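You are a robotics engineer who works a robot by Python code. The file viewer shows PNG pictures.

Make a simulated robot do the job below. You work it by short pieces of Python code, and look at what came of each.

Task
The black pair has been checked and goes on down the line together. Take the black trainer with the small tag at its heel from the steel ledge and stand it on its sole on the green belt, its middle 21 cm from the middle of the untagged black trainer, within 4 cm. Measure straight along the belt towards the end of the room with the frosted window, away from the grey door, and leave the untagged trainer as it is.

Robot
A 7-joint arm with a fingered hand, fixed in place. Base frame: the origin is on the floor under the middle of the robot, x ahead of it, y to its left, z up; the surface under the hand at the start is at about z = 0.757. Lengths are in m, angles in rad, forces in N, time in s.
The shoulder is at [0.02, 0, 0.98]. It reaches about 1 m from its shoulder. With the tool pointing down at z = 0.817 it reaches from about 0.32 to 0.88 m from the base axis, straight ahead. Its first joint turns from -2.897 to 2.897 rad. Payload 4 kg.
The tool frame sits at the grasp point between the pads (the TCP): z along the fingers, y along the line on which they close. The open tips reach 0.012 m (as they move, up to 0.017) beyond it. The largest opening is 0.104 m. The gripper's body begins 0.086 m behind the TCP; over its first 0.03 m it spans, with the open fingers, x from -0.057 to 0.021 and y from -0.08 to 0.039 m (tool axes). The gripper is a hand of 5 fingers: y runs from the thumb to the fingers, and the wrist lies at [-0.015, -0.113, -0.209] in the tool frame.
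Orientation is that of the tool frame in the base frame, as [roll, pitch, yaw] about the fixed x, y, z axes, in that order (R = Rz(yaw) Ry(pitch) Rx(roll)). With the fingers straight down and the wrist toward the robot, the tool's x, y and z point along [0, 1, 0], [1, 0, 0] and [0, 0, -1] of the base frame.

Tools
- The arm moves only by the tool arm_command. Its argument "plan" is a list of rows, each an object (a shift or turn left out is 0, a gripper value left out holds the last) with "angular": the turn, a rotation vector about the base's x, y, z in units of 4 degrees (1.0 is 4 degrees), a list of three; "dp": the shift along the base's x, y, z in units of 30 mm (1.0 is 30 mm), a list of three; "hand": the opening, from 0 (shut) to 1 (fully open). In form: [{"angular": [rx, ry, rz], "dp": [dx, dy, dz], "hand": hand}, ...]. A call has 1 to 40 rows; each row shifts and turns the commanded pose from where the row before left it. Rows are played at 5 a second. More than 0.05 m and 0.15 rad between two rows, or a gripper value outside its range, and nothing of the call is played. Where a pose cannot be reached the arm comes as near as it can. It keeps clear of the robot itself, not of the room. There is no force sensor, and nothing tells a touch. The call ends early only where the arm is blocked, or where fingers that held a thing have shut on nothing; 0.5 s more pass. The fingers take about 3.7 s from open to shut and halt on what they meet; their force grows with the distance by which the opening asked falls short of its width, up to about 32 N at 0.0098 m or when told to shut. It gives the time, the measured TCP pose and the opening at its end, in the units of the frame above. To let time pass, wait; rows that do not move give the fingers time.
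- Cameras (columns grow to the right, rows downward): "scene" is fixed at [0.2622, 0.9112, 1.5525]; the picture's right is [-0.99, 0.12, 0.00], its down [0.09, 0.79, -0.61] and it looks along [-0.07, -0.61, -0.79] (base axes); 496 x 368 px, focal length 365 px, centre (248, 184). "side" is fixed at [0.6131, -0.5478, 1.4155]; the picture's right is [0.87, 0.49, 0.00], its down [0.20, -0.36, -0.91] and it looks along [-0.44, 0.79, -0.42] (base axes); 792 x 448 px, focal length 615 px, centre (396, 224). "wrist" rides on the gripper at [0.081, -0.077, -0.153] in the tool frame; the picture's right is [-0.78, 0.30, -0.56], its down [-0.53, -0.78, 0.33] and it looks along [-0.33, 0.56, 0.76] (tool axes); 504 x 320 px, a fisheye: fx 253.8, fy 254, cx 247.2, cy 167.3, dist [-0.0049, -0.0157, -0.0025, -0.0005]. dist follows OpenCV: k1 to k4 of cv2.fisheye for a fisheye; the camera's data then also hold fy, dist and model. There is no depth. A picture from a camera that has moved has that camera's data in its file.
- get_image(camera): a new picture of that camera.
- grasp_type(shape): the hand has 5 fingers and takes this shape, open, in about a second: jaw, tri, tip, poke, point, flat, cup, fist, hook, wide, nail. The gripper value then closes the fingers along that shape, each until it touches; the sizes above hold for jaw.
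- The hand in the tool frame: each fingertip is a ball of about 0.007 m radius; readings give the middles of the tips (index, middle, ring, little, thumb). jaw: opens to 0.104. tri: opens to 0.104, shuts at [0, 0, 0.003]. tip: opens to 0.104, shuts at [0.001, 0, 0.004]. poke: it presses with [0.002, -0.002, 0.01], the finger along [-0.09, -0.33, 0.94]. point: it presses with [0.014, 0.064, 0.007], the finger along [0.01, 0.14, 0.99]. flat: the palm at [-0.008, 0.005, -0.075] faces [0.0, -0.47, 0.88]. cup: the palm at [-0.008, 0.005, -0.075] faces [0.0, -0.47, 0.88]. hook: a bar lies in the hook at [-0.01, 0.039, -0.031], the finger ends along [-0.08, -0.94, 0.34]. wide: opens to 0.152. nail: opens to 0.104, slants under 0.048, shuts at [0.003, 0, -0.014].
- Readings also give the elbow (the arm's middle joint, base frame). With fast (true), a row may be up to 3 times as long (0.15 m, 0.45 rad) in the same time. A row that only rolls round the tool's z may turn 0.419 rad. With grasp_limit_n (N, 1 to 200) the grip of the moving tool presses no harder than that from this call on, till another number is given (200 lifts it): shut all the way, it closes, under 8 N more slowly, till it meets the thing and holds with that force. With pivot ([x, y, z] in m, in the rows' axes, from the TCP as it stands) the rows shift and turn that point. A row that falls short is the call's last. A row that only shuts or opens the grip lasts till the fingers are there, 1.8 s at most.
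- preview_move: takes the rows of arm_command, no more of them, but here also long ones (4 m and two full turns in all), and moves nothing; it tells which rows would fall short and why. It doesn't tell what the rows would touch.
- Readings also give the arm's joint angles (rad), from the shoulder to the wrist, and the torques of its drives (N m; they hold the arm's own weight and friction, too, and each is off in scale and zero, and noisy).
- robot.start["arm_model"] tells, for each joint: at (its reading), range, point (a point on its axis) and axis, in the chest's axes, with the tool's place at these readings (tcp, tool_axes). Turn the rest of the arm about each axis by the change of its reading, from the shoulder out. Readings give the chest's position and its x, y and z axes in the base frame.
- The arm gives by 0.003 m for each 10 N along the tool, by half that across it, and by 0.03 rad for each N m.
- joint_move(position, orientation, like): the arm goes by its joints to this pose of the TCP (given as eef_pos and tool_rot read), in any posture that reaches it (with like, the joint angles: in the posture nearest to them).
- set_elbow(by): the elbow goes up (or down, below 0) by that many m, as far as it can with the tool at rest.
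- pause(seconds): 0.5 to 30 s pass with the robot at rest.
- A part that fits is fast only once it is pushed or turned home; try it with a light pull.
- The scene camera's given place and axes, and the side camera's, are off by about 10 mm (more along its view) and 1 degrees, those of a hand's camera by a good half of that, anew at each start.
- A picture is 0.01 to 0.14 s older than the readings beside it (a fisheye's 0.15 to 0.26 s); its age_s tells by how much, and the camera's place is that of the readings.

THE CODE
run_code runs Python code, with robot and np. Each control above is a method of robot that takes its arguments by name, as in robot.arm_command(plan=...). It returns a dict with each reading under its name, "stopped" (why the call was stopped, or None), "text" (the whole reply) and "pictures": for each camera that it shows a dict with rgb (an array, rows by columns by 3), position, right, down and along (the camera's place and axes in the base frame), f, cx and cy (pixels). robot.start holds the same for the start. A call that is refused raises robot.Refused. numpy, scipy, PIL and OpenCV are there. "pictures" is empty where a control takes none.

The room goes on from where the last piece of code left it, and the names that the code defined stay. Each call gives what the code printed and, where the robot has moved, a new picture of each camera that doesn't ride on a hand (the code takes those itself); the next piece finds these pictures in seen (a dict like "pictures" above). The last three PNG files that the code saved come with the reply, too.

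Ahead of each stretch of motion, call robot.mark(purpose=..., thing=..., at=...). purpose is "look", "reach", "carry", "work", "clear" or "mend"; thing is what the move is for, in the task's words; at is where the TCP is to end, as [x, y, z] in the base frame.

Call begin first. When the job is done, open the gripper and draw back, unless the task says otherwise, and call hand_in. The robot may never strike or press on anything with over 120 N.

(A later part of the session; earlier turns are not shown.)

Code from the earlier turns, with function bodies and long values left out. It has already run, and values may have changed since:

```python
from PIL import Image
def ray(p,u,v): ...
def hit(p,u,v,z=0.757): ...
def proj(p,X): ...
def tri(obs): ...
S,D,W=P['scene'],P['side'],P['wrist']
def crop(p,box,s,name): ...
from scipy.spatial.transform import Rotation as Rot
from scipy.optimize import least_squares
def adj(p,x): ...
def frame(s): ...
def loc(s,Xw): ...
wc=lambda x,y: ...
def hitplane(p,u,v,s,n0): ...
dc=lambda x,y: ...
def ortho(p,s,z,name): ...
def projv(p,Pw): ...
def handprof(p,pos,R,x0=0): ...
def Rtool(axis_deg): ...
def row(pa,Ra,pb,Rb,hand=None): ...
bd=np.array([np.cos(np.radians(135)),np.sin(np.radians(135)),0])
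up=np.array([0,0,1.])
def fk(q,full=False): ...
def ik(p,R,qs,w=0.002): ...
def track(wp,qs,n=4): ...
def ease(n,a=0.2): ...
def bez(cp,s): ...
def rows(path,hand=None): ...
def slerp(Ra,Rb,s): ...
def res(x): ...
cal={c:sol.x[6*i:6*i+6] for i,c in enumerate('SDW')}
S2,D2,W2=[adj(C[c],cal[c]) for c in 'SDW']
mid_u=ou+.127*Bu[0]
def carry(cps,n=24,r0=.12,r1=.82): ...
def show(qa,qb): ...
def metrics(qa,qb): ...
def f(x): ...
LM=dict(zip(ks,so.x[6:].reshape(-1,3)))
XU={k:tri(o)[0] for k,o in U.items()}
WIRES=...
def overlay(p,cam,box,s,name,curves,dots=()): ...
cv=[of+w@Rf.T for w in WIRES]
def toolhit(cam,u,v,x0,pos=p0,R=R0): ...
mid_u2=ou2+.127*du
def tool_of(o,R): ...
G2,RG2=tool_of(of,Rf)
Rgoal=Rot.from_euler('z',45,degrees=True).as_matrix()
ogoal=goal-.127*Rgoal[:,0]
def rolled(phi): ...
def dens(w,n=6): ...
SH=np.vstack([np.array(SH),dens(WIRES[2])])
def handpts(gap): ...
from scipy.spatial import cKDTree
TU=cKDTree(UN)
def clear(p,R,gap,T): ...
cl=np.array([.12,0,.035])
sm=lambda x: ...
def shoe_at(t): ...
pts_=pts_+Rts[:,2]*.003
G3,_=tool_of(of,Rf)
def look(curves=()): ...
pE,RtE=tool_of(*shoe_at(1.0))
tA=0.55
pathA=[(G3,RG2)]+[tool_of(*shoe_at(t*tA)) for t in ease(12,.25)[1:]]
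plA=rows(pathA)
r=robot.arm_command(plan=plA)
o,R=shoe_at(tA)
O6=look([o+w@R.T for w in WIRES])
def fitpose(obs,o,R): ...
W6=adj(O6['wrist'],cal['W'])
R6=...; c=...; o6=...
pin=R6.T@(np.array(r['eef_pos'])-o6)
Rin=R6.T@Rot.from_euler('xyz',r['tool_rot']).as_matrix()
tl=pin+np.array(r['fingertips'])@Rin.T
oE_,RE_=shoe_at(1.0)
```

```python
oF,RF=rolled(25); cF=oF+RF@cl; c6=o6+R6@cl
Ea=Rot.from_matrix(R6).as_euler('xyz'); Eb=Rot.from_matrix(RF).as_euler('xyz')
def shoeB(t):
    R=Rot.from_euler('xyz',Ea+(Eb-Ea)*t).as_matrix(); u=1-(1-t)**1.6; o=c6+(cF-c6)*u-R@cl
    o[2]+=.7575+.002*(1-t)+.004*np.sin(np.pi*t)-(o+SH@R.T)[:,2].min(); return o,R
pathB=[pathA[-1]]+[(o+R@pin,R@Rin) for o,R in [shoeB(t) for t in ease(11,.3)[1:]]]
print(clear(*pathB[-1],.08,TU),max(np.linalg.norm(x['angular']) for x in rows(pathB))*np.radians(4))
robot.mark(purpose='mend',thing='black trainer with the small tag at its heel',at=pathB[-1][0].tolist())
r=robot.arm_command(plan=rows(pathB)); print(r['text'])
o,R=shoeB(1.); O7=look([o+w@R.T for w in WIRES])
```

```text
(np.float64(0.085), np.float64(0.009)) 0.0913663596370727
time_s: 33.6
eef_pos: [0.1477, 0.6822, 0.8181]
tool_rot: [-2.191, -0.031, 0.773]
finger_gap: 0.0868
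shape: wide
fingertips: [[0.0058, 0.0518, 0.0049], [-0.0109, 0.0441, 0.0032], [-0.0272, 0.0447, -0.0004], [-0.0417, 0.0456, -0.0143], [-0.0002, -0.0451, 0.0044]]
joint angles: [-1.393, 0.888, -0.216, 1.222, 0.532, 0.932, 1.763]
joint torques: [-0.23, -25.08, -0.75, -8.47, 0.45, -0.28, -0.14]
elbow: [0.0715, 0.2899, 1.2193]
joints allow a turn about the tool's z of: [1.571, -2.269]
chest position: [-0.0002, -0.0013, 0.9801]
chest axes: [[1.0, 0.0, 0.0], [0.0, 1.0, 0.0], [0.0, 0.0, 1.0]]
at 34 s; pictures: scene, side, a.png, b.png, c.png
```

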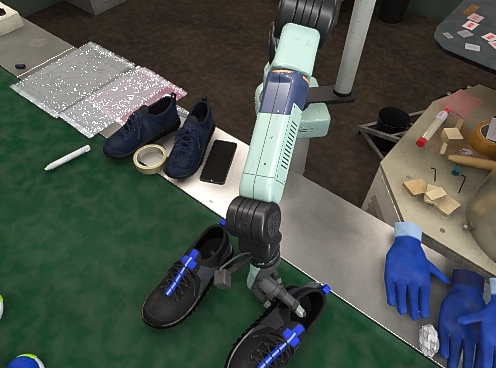

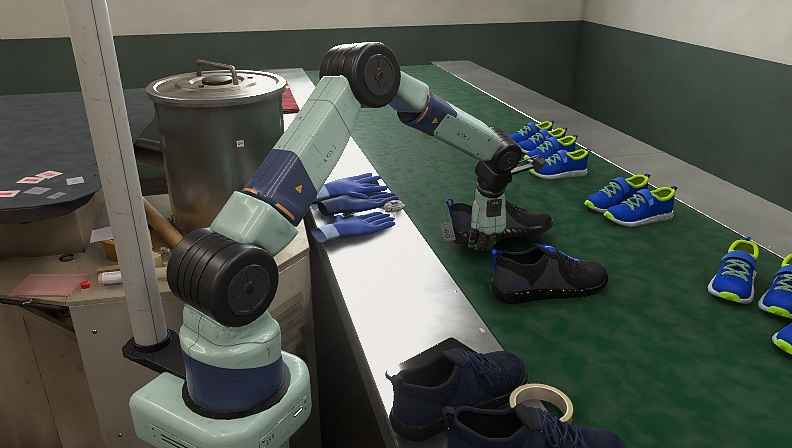

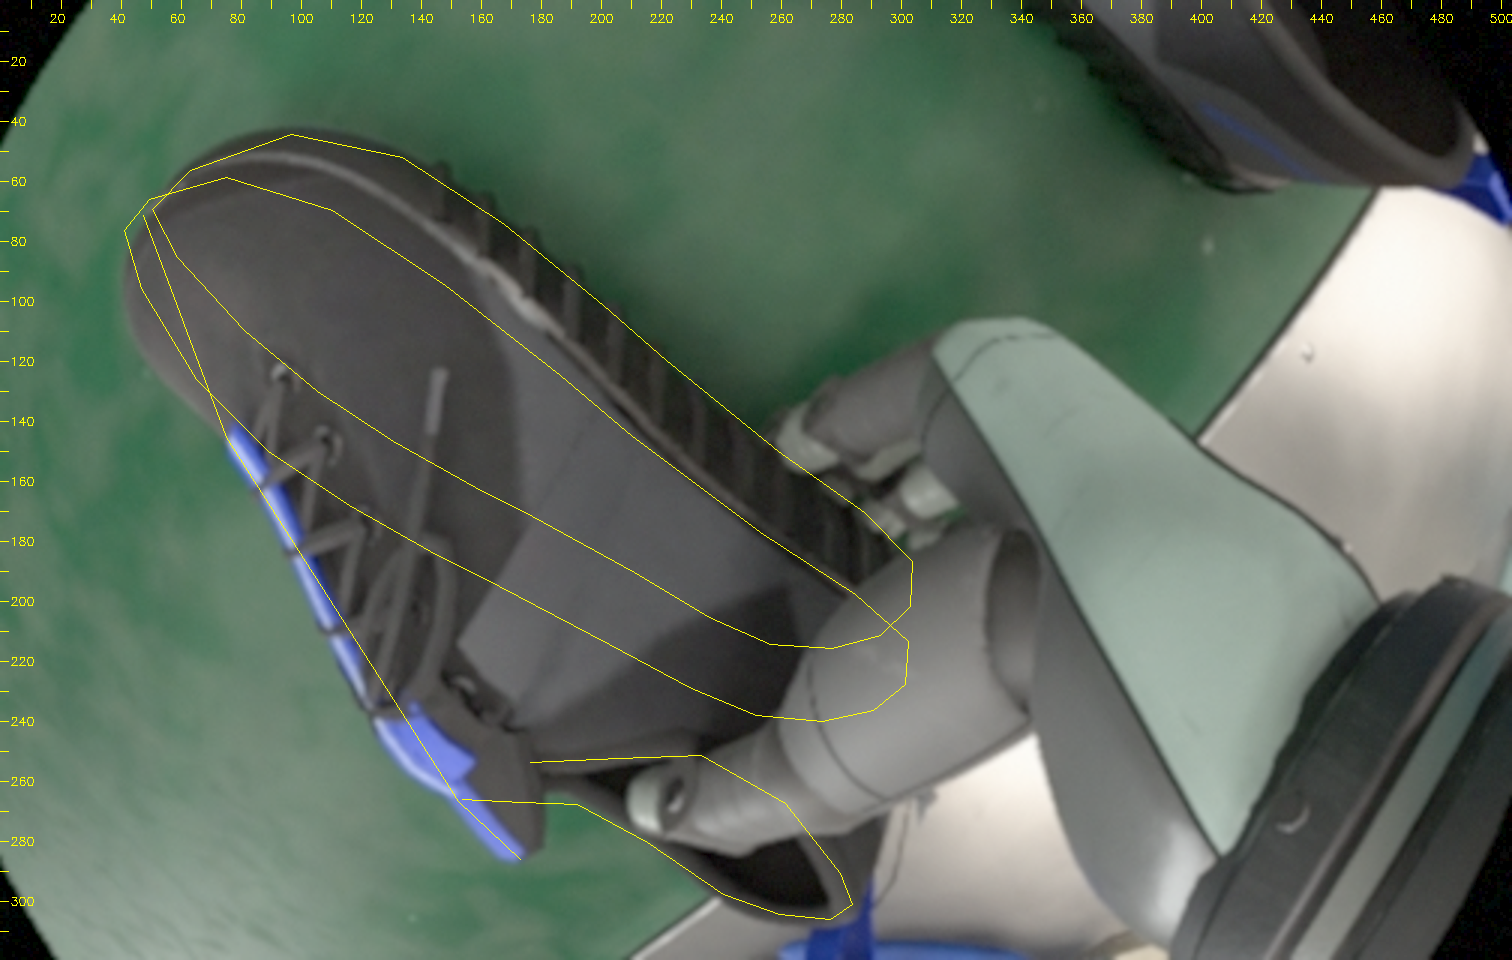

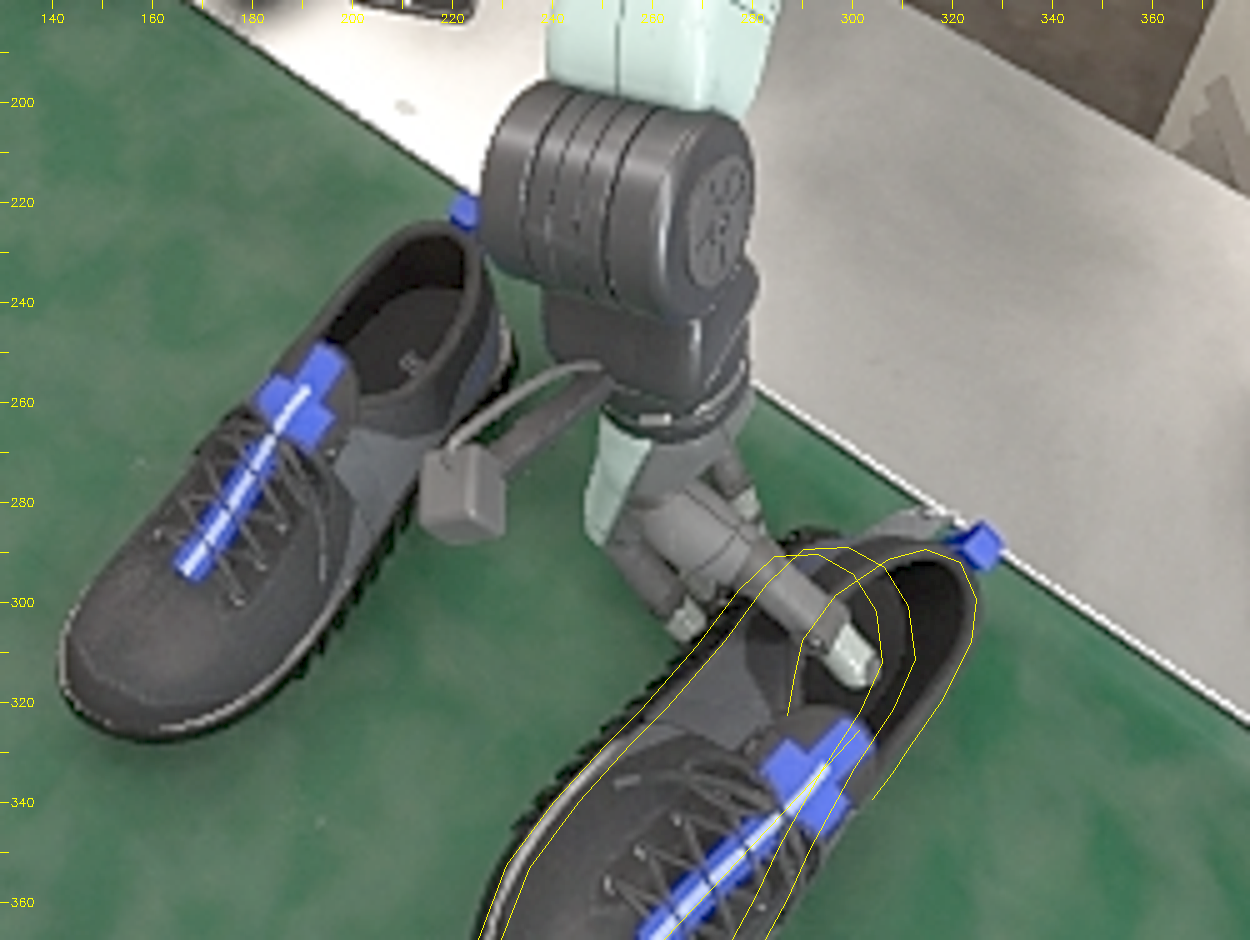

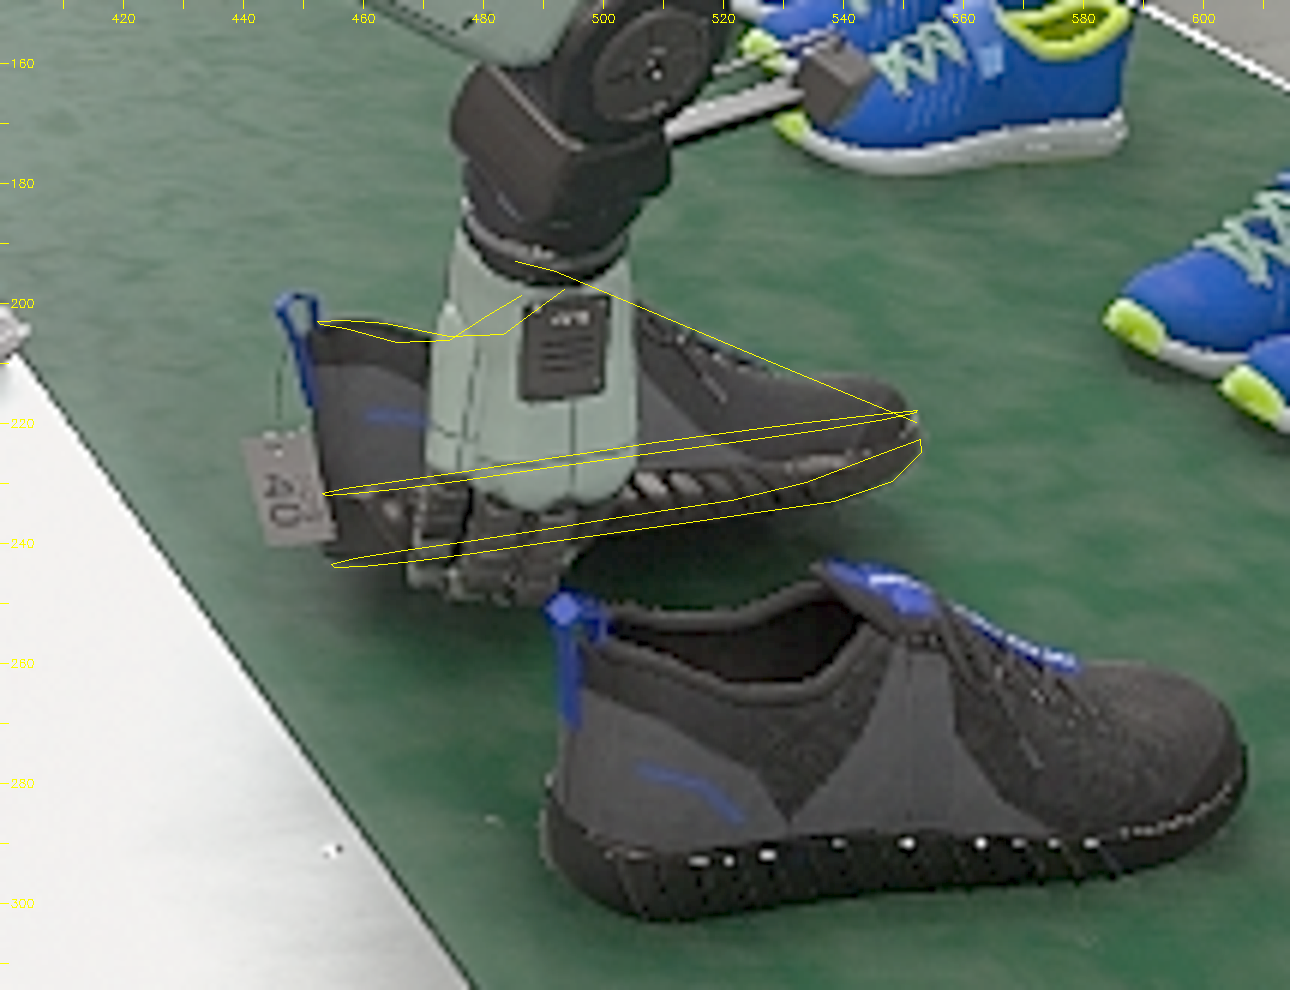

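```python
pB,RB=pathB[-1]
p1=pB+.003*up
END=p1-.04*bd+.17*up
out=[(p,RB) for p in bez([p1,p1-.055*bd,p1-.045*bd+.04*up,END],ease(13,.45))]
Tg=cKDTree(ogoal+SH@Rgoal.T)
for p,R in out: print(np.round(p,3),clear(p,R,.104,TU),clear(p,R,.104,Tg)[0])
robot.mark(purpose='clear',thing='black trainer with the small tag at its heel',at=END.tolist())
pl=[row(pB,RB,p1,RB,0.62),{'hand':0.69}]+rows(out)
r=robot.arm_command(plan=pl); print(r['text'])
O8=look([ogoal+w@Rgoal.T for w in WIRES])
```

```text
[0.148 0.682 0.82 ] (np.float64(0.086), np.float64(0.004)) -0.005
[0.15  0.681 0.82 ] (np.float64(0.083), np.float64(0.004)) -0.004
[0.155 0.676 0.821] (np.float64(0.076), np.float64(0.004)) -0.001
[0.163 0.667 0.823] (np.float64(0.066), np.float64(0.007)) 0.007
[0.172 0.658 0.833] (np.float64(0.055), np.float64(0.016)) 0.017
[0.178 0.653 0.852] (np.float64(0.058), np.float64(0.036)) 0.029
[0.179 0.651 0.878] (np.float64(0.063), np.float64(0.061)) 0.036
[0.179 0.651 0.906] (np.float64(0.071), np.float64(0.089)) 0.037
[0.178 0.652 0.932] (np.float64(0.087), np.float64(0.115)) 0.05
[0.178 0.653 0.953] (np.float64(0.102), np.float64(0.136)) 0.065
[0.177 0.653 0.969] (np.float64(0.115), np.float64(0.153)) 0.078
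[0.177 0.654 0.981] (np.float64(0.125), np.float64(0.164)) 0.087
[0.176 0.654 0.988] (np.float64(0.13), np.float64(0.171)) 0.093
[0.176 0.654 0.99 ] (np.float64(0.131), np.float64(0.174)) 0.095
time_s: 38.0
eef_pos: [0.1767, 0.6543, 0.9903]
tool_rot: [-2.19, -0.03, 0.774]
finger_gap: 0.1037
shape: wide
fingertips: [[0.0054, 0.0578, 0.0034], [-0.0108, 0.0591, 0.0035], [-0.0284, 0.0607, -0.0001], [-0.0442, 0.0578, -0.0202], [0.0002, -0.06, 0.0017]]
joint angles: [-1.363, 0.667, -0.276, 1.124, 0.466, 1.253, 1.827]
joint torques: [-0.4, -21.81, -1.03, -9.35, 0.28, -0.01, -0.03]
elbow: [0.0657, 0.2284, 1.2814]
joints allow a turn about the tool's z of: [1.396, -5.236]
chest position: [-0.0002, -0.0013, 0.9801]
chest axes: [[1.0, 0.0, 0.0], [0.0, 1.0, 0.0], [0.0, 0.0, 1.0]]
at 38 s; pictures: scene, side, a.png, b.png, c.png
```

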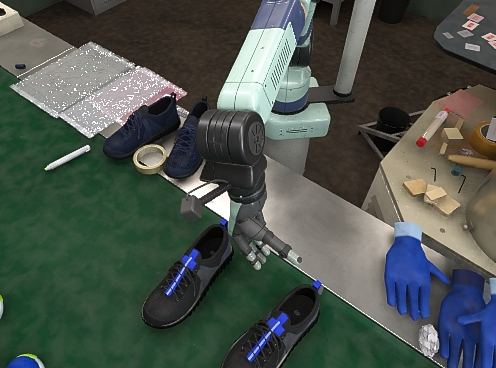

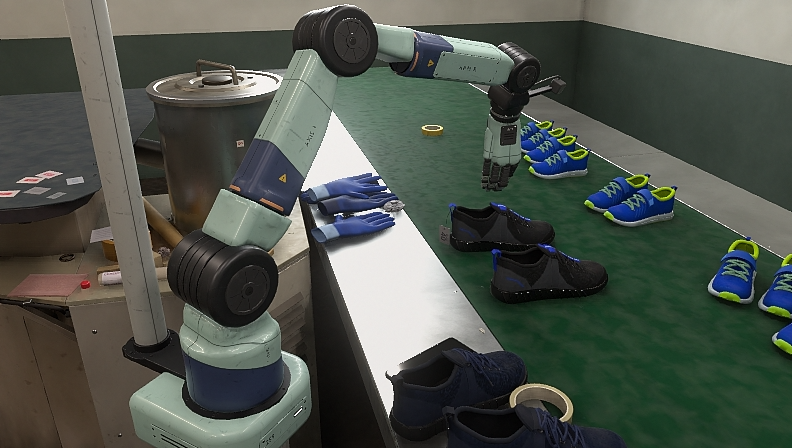

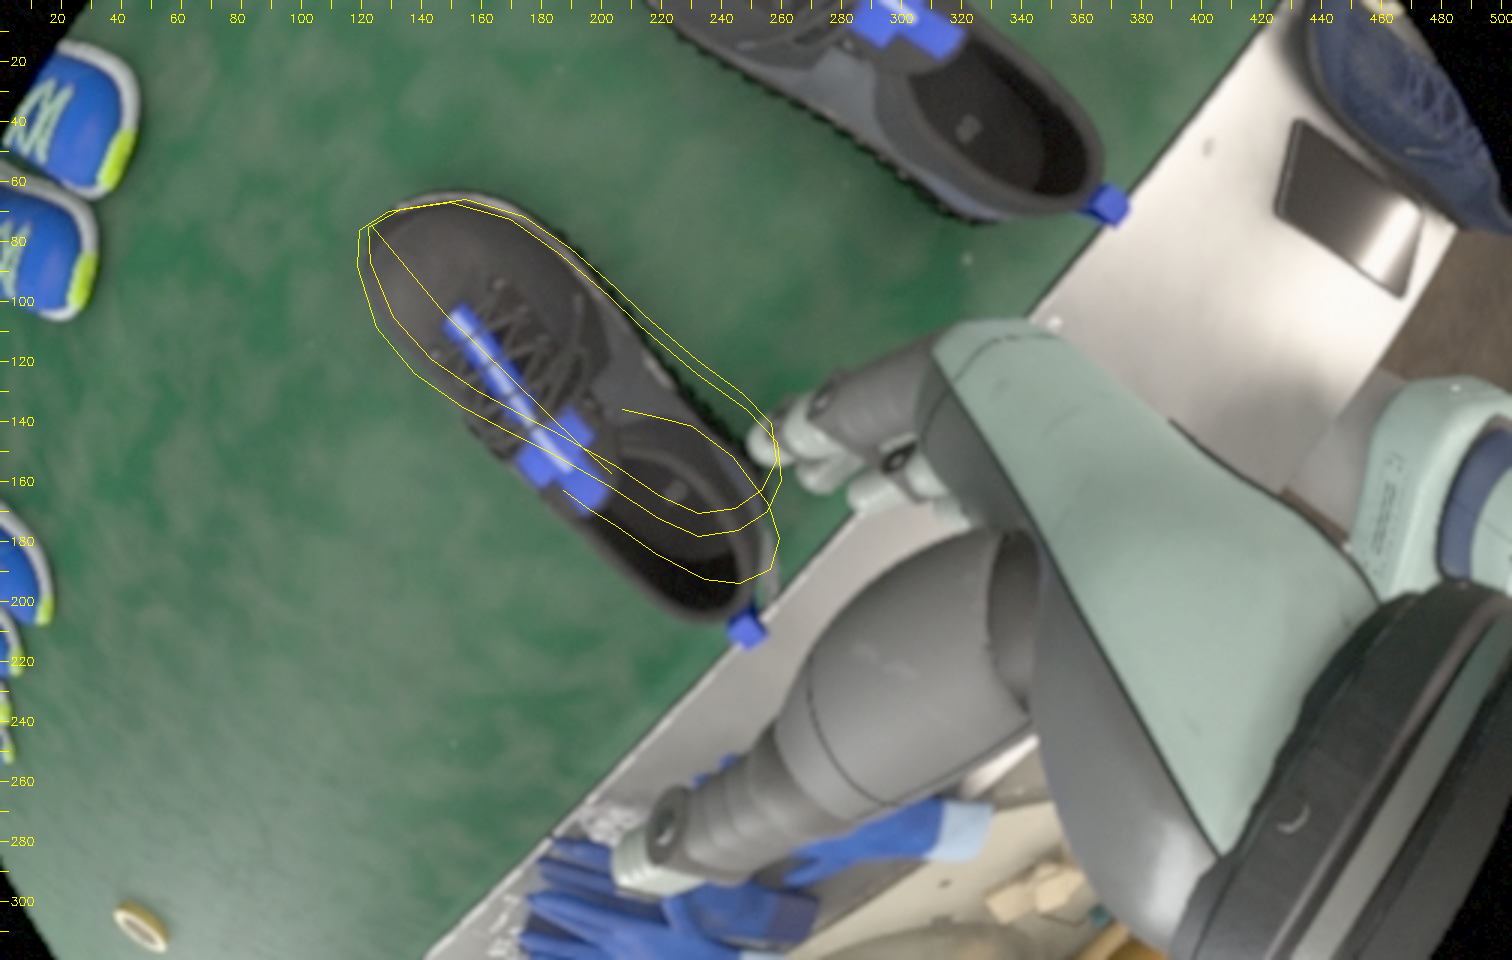

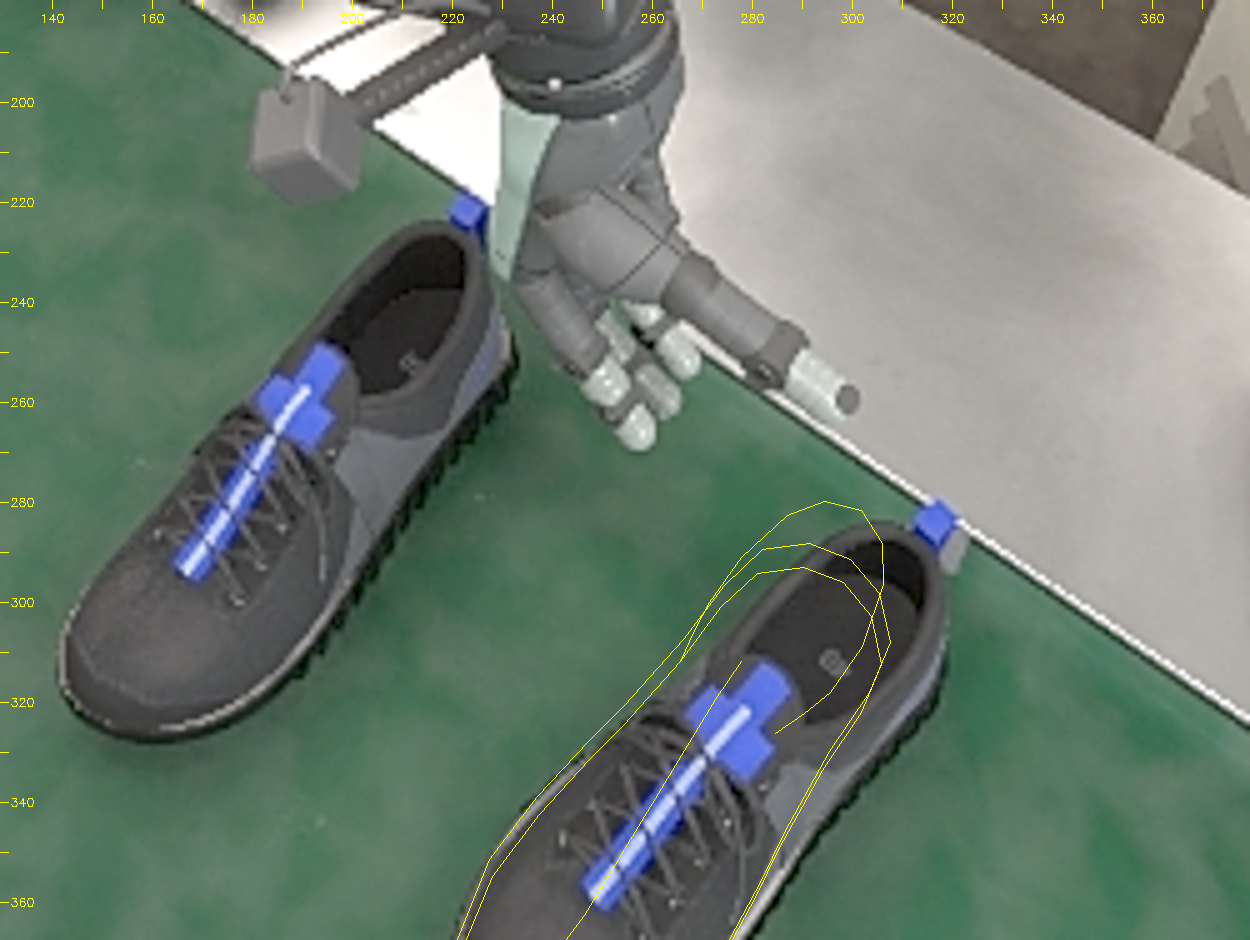

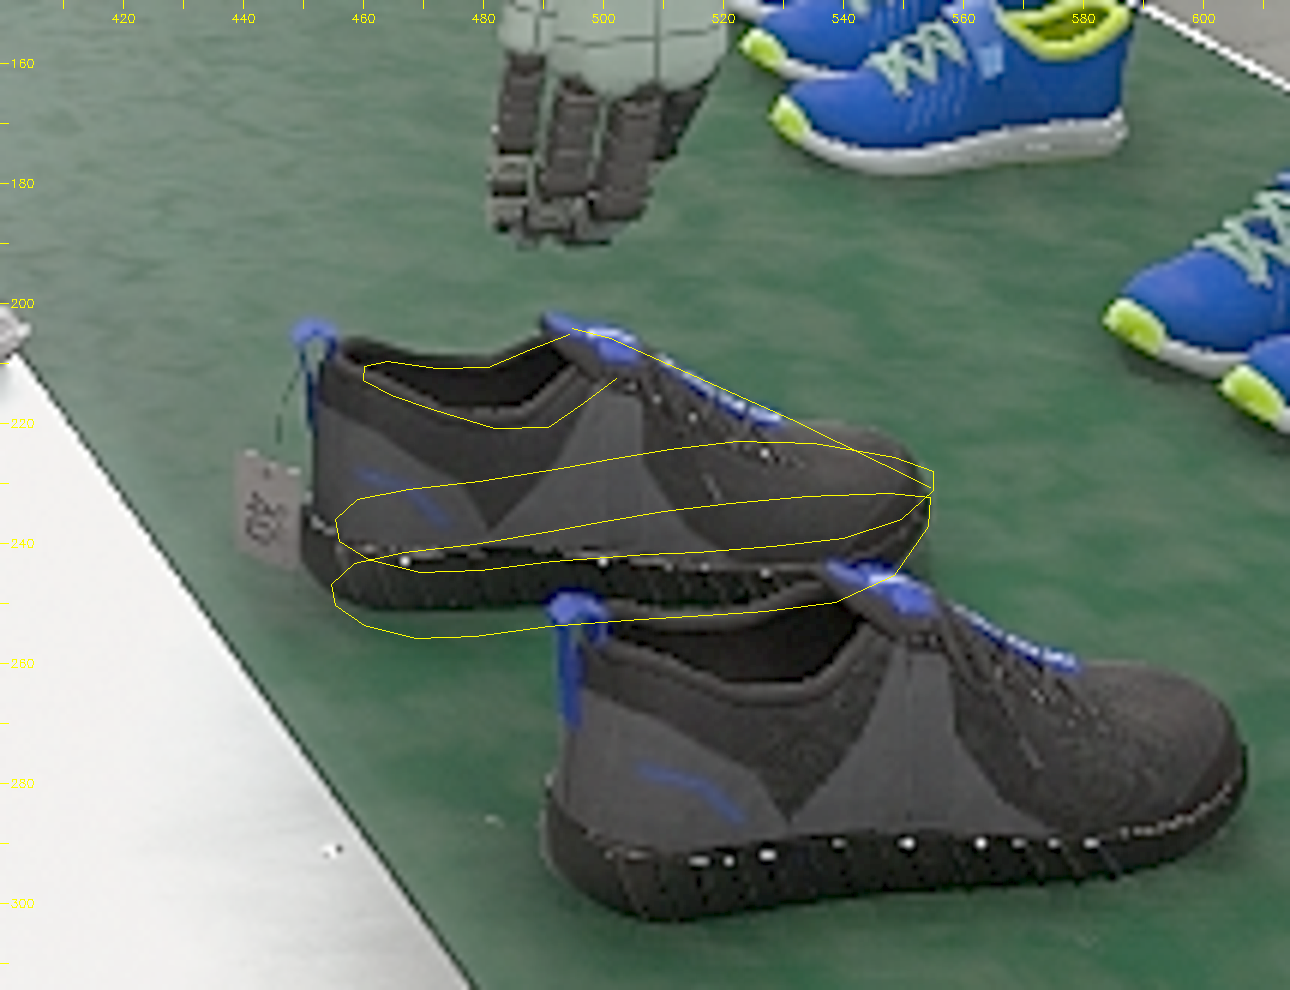

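```python
W8=adj(O8['wrist'],cal['W'])
sc=lambda x,y:(S2,130+x/5-.5,180+y/5-.5); sd=lambda x,y:(D2,400+x/6-.5,150+y/6-.5); sw=lambda x,y:(W8,x/3-.5,y/3-.5)
o8,R8,c=fitpose([('tab',*sc(935,522)),('tong',*sc(777,665)),('w',*sc(747,709)),('end',*sc(594,897)),('tab',*sd(315,326)),('tong',*sd(547,317)),('end',*sd(780,418)),('tab',*sw(748,632)),('tong',*sw(596,505)),('w',*sw(569,470)),('end',*sw(453,314))],ogoal,Rgoal)
m=o8+.127*R8[:,0]; print(c,m,Rot.from_matrix(R8).as_euler('xyz',degrees=True))
for nm,mu in [('now',mid_u2),('start',mid_u)]:
    d=m-mu; print(nm,'along',d@bd,'across',d@np.array([bd[1],-bd[0],0]))
print('untagged check',proj(W8,XU['tab']),sw(1110,205)[1:],proj(W8,XU['tong']),sw(953,47)[1:])
E={c:robot.get_image(camera=c)['pictures'][c] for c in ['scene','side']}
Image.fromarray(np.hstack([S['rgb'],E['scene']['rgb']])).resize((1488,552)).save('a.png')
Image.fromarray(np.vstack([D['rgb'],E['side']['rgb']])).save('b.png')
```

```text
2.656016334516421 [0.1859 0.7307 0.7582] [ 1.6517 -0.3819 35.8995]
now along 0.22191709717573282 across -0.004015589286755657
start along 0.2168021976901928 across -0.002826462762671343
untagged check [370.1732  69.4864] (369.5, 67.83333333333333) [319.0701  16.8063] (317.1666666666667, 15.166666666666666)
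at 38 s; pictures: a.png, b.png
```

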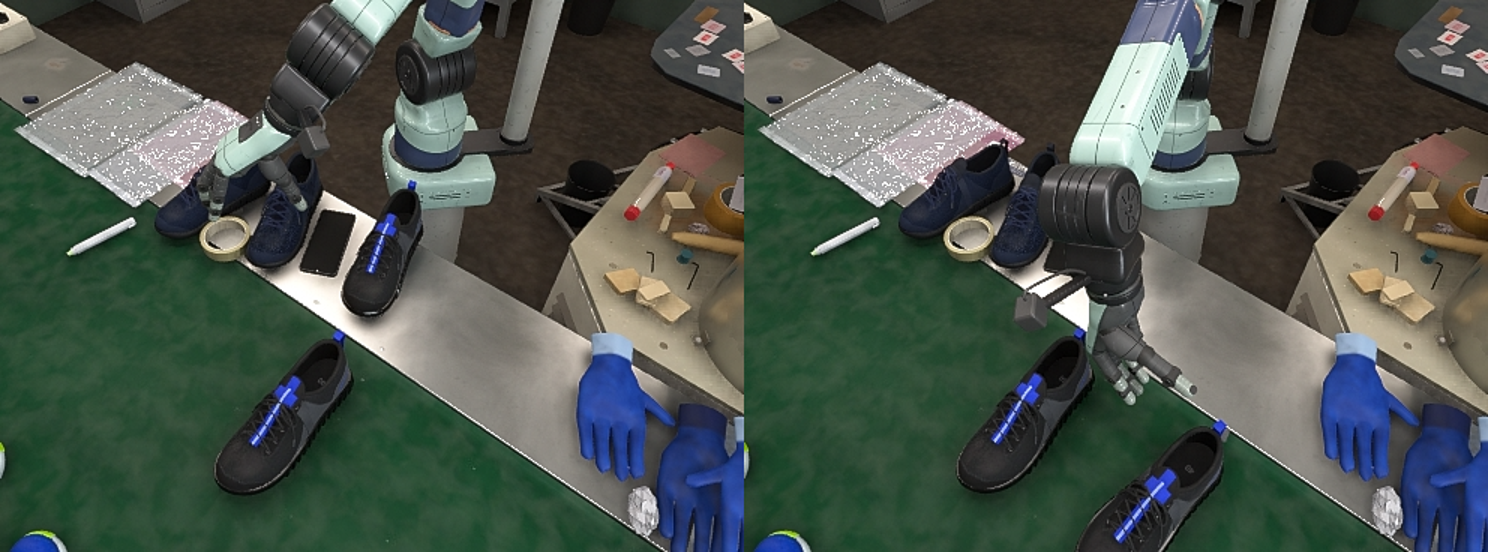

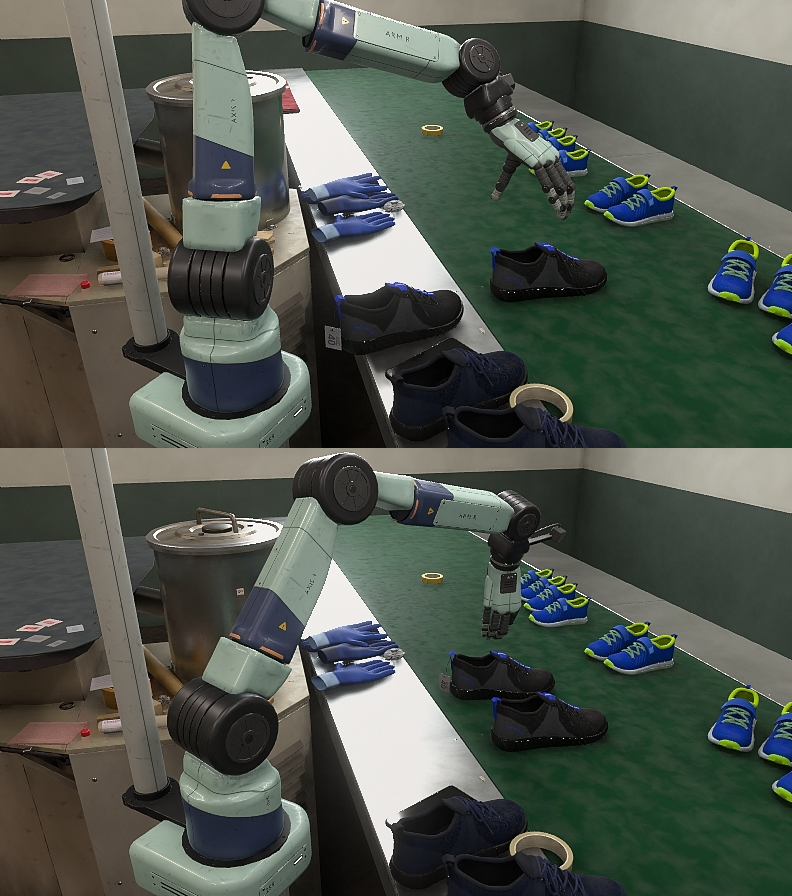

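Request:
hand_in()

```text
Handed in.
```

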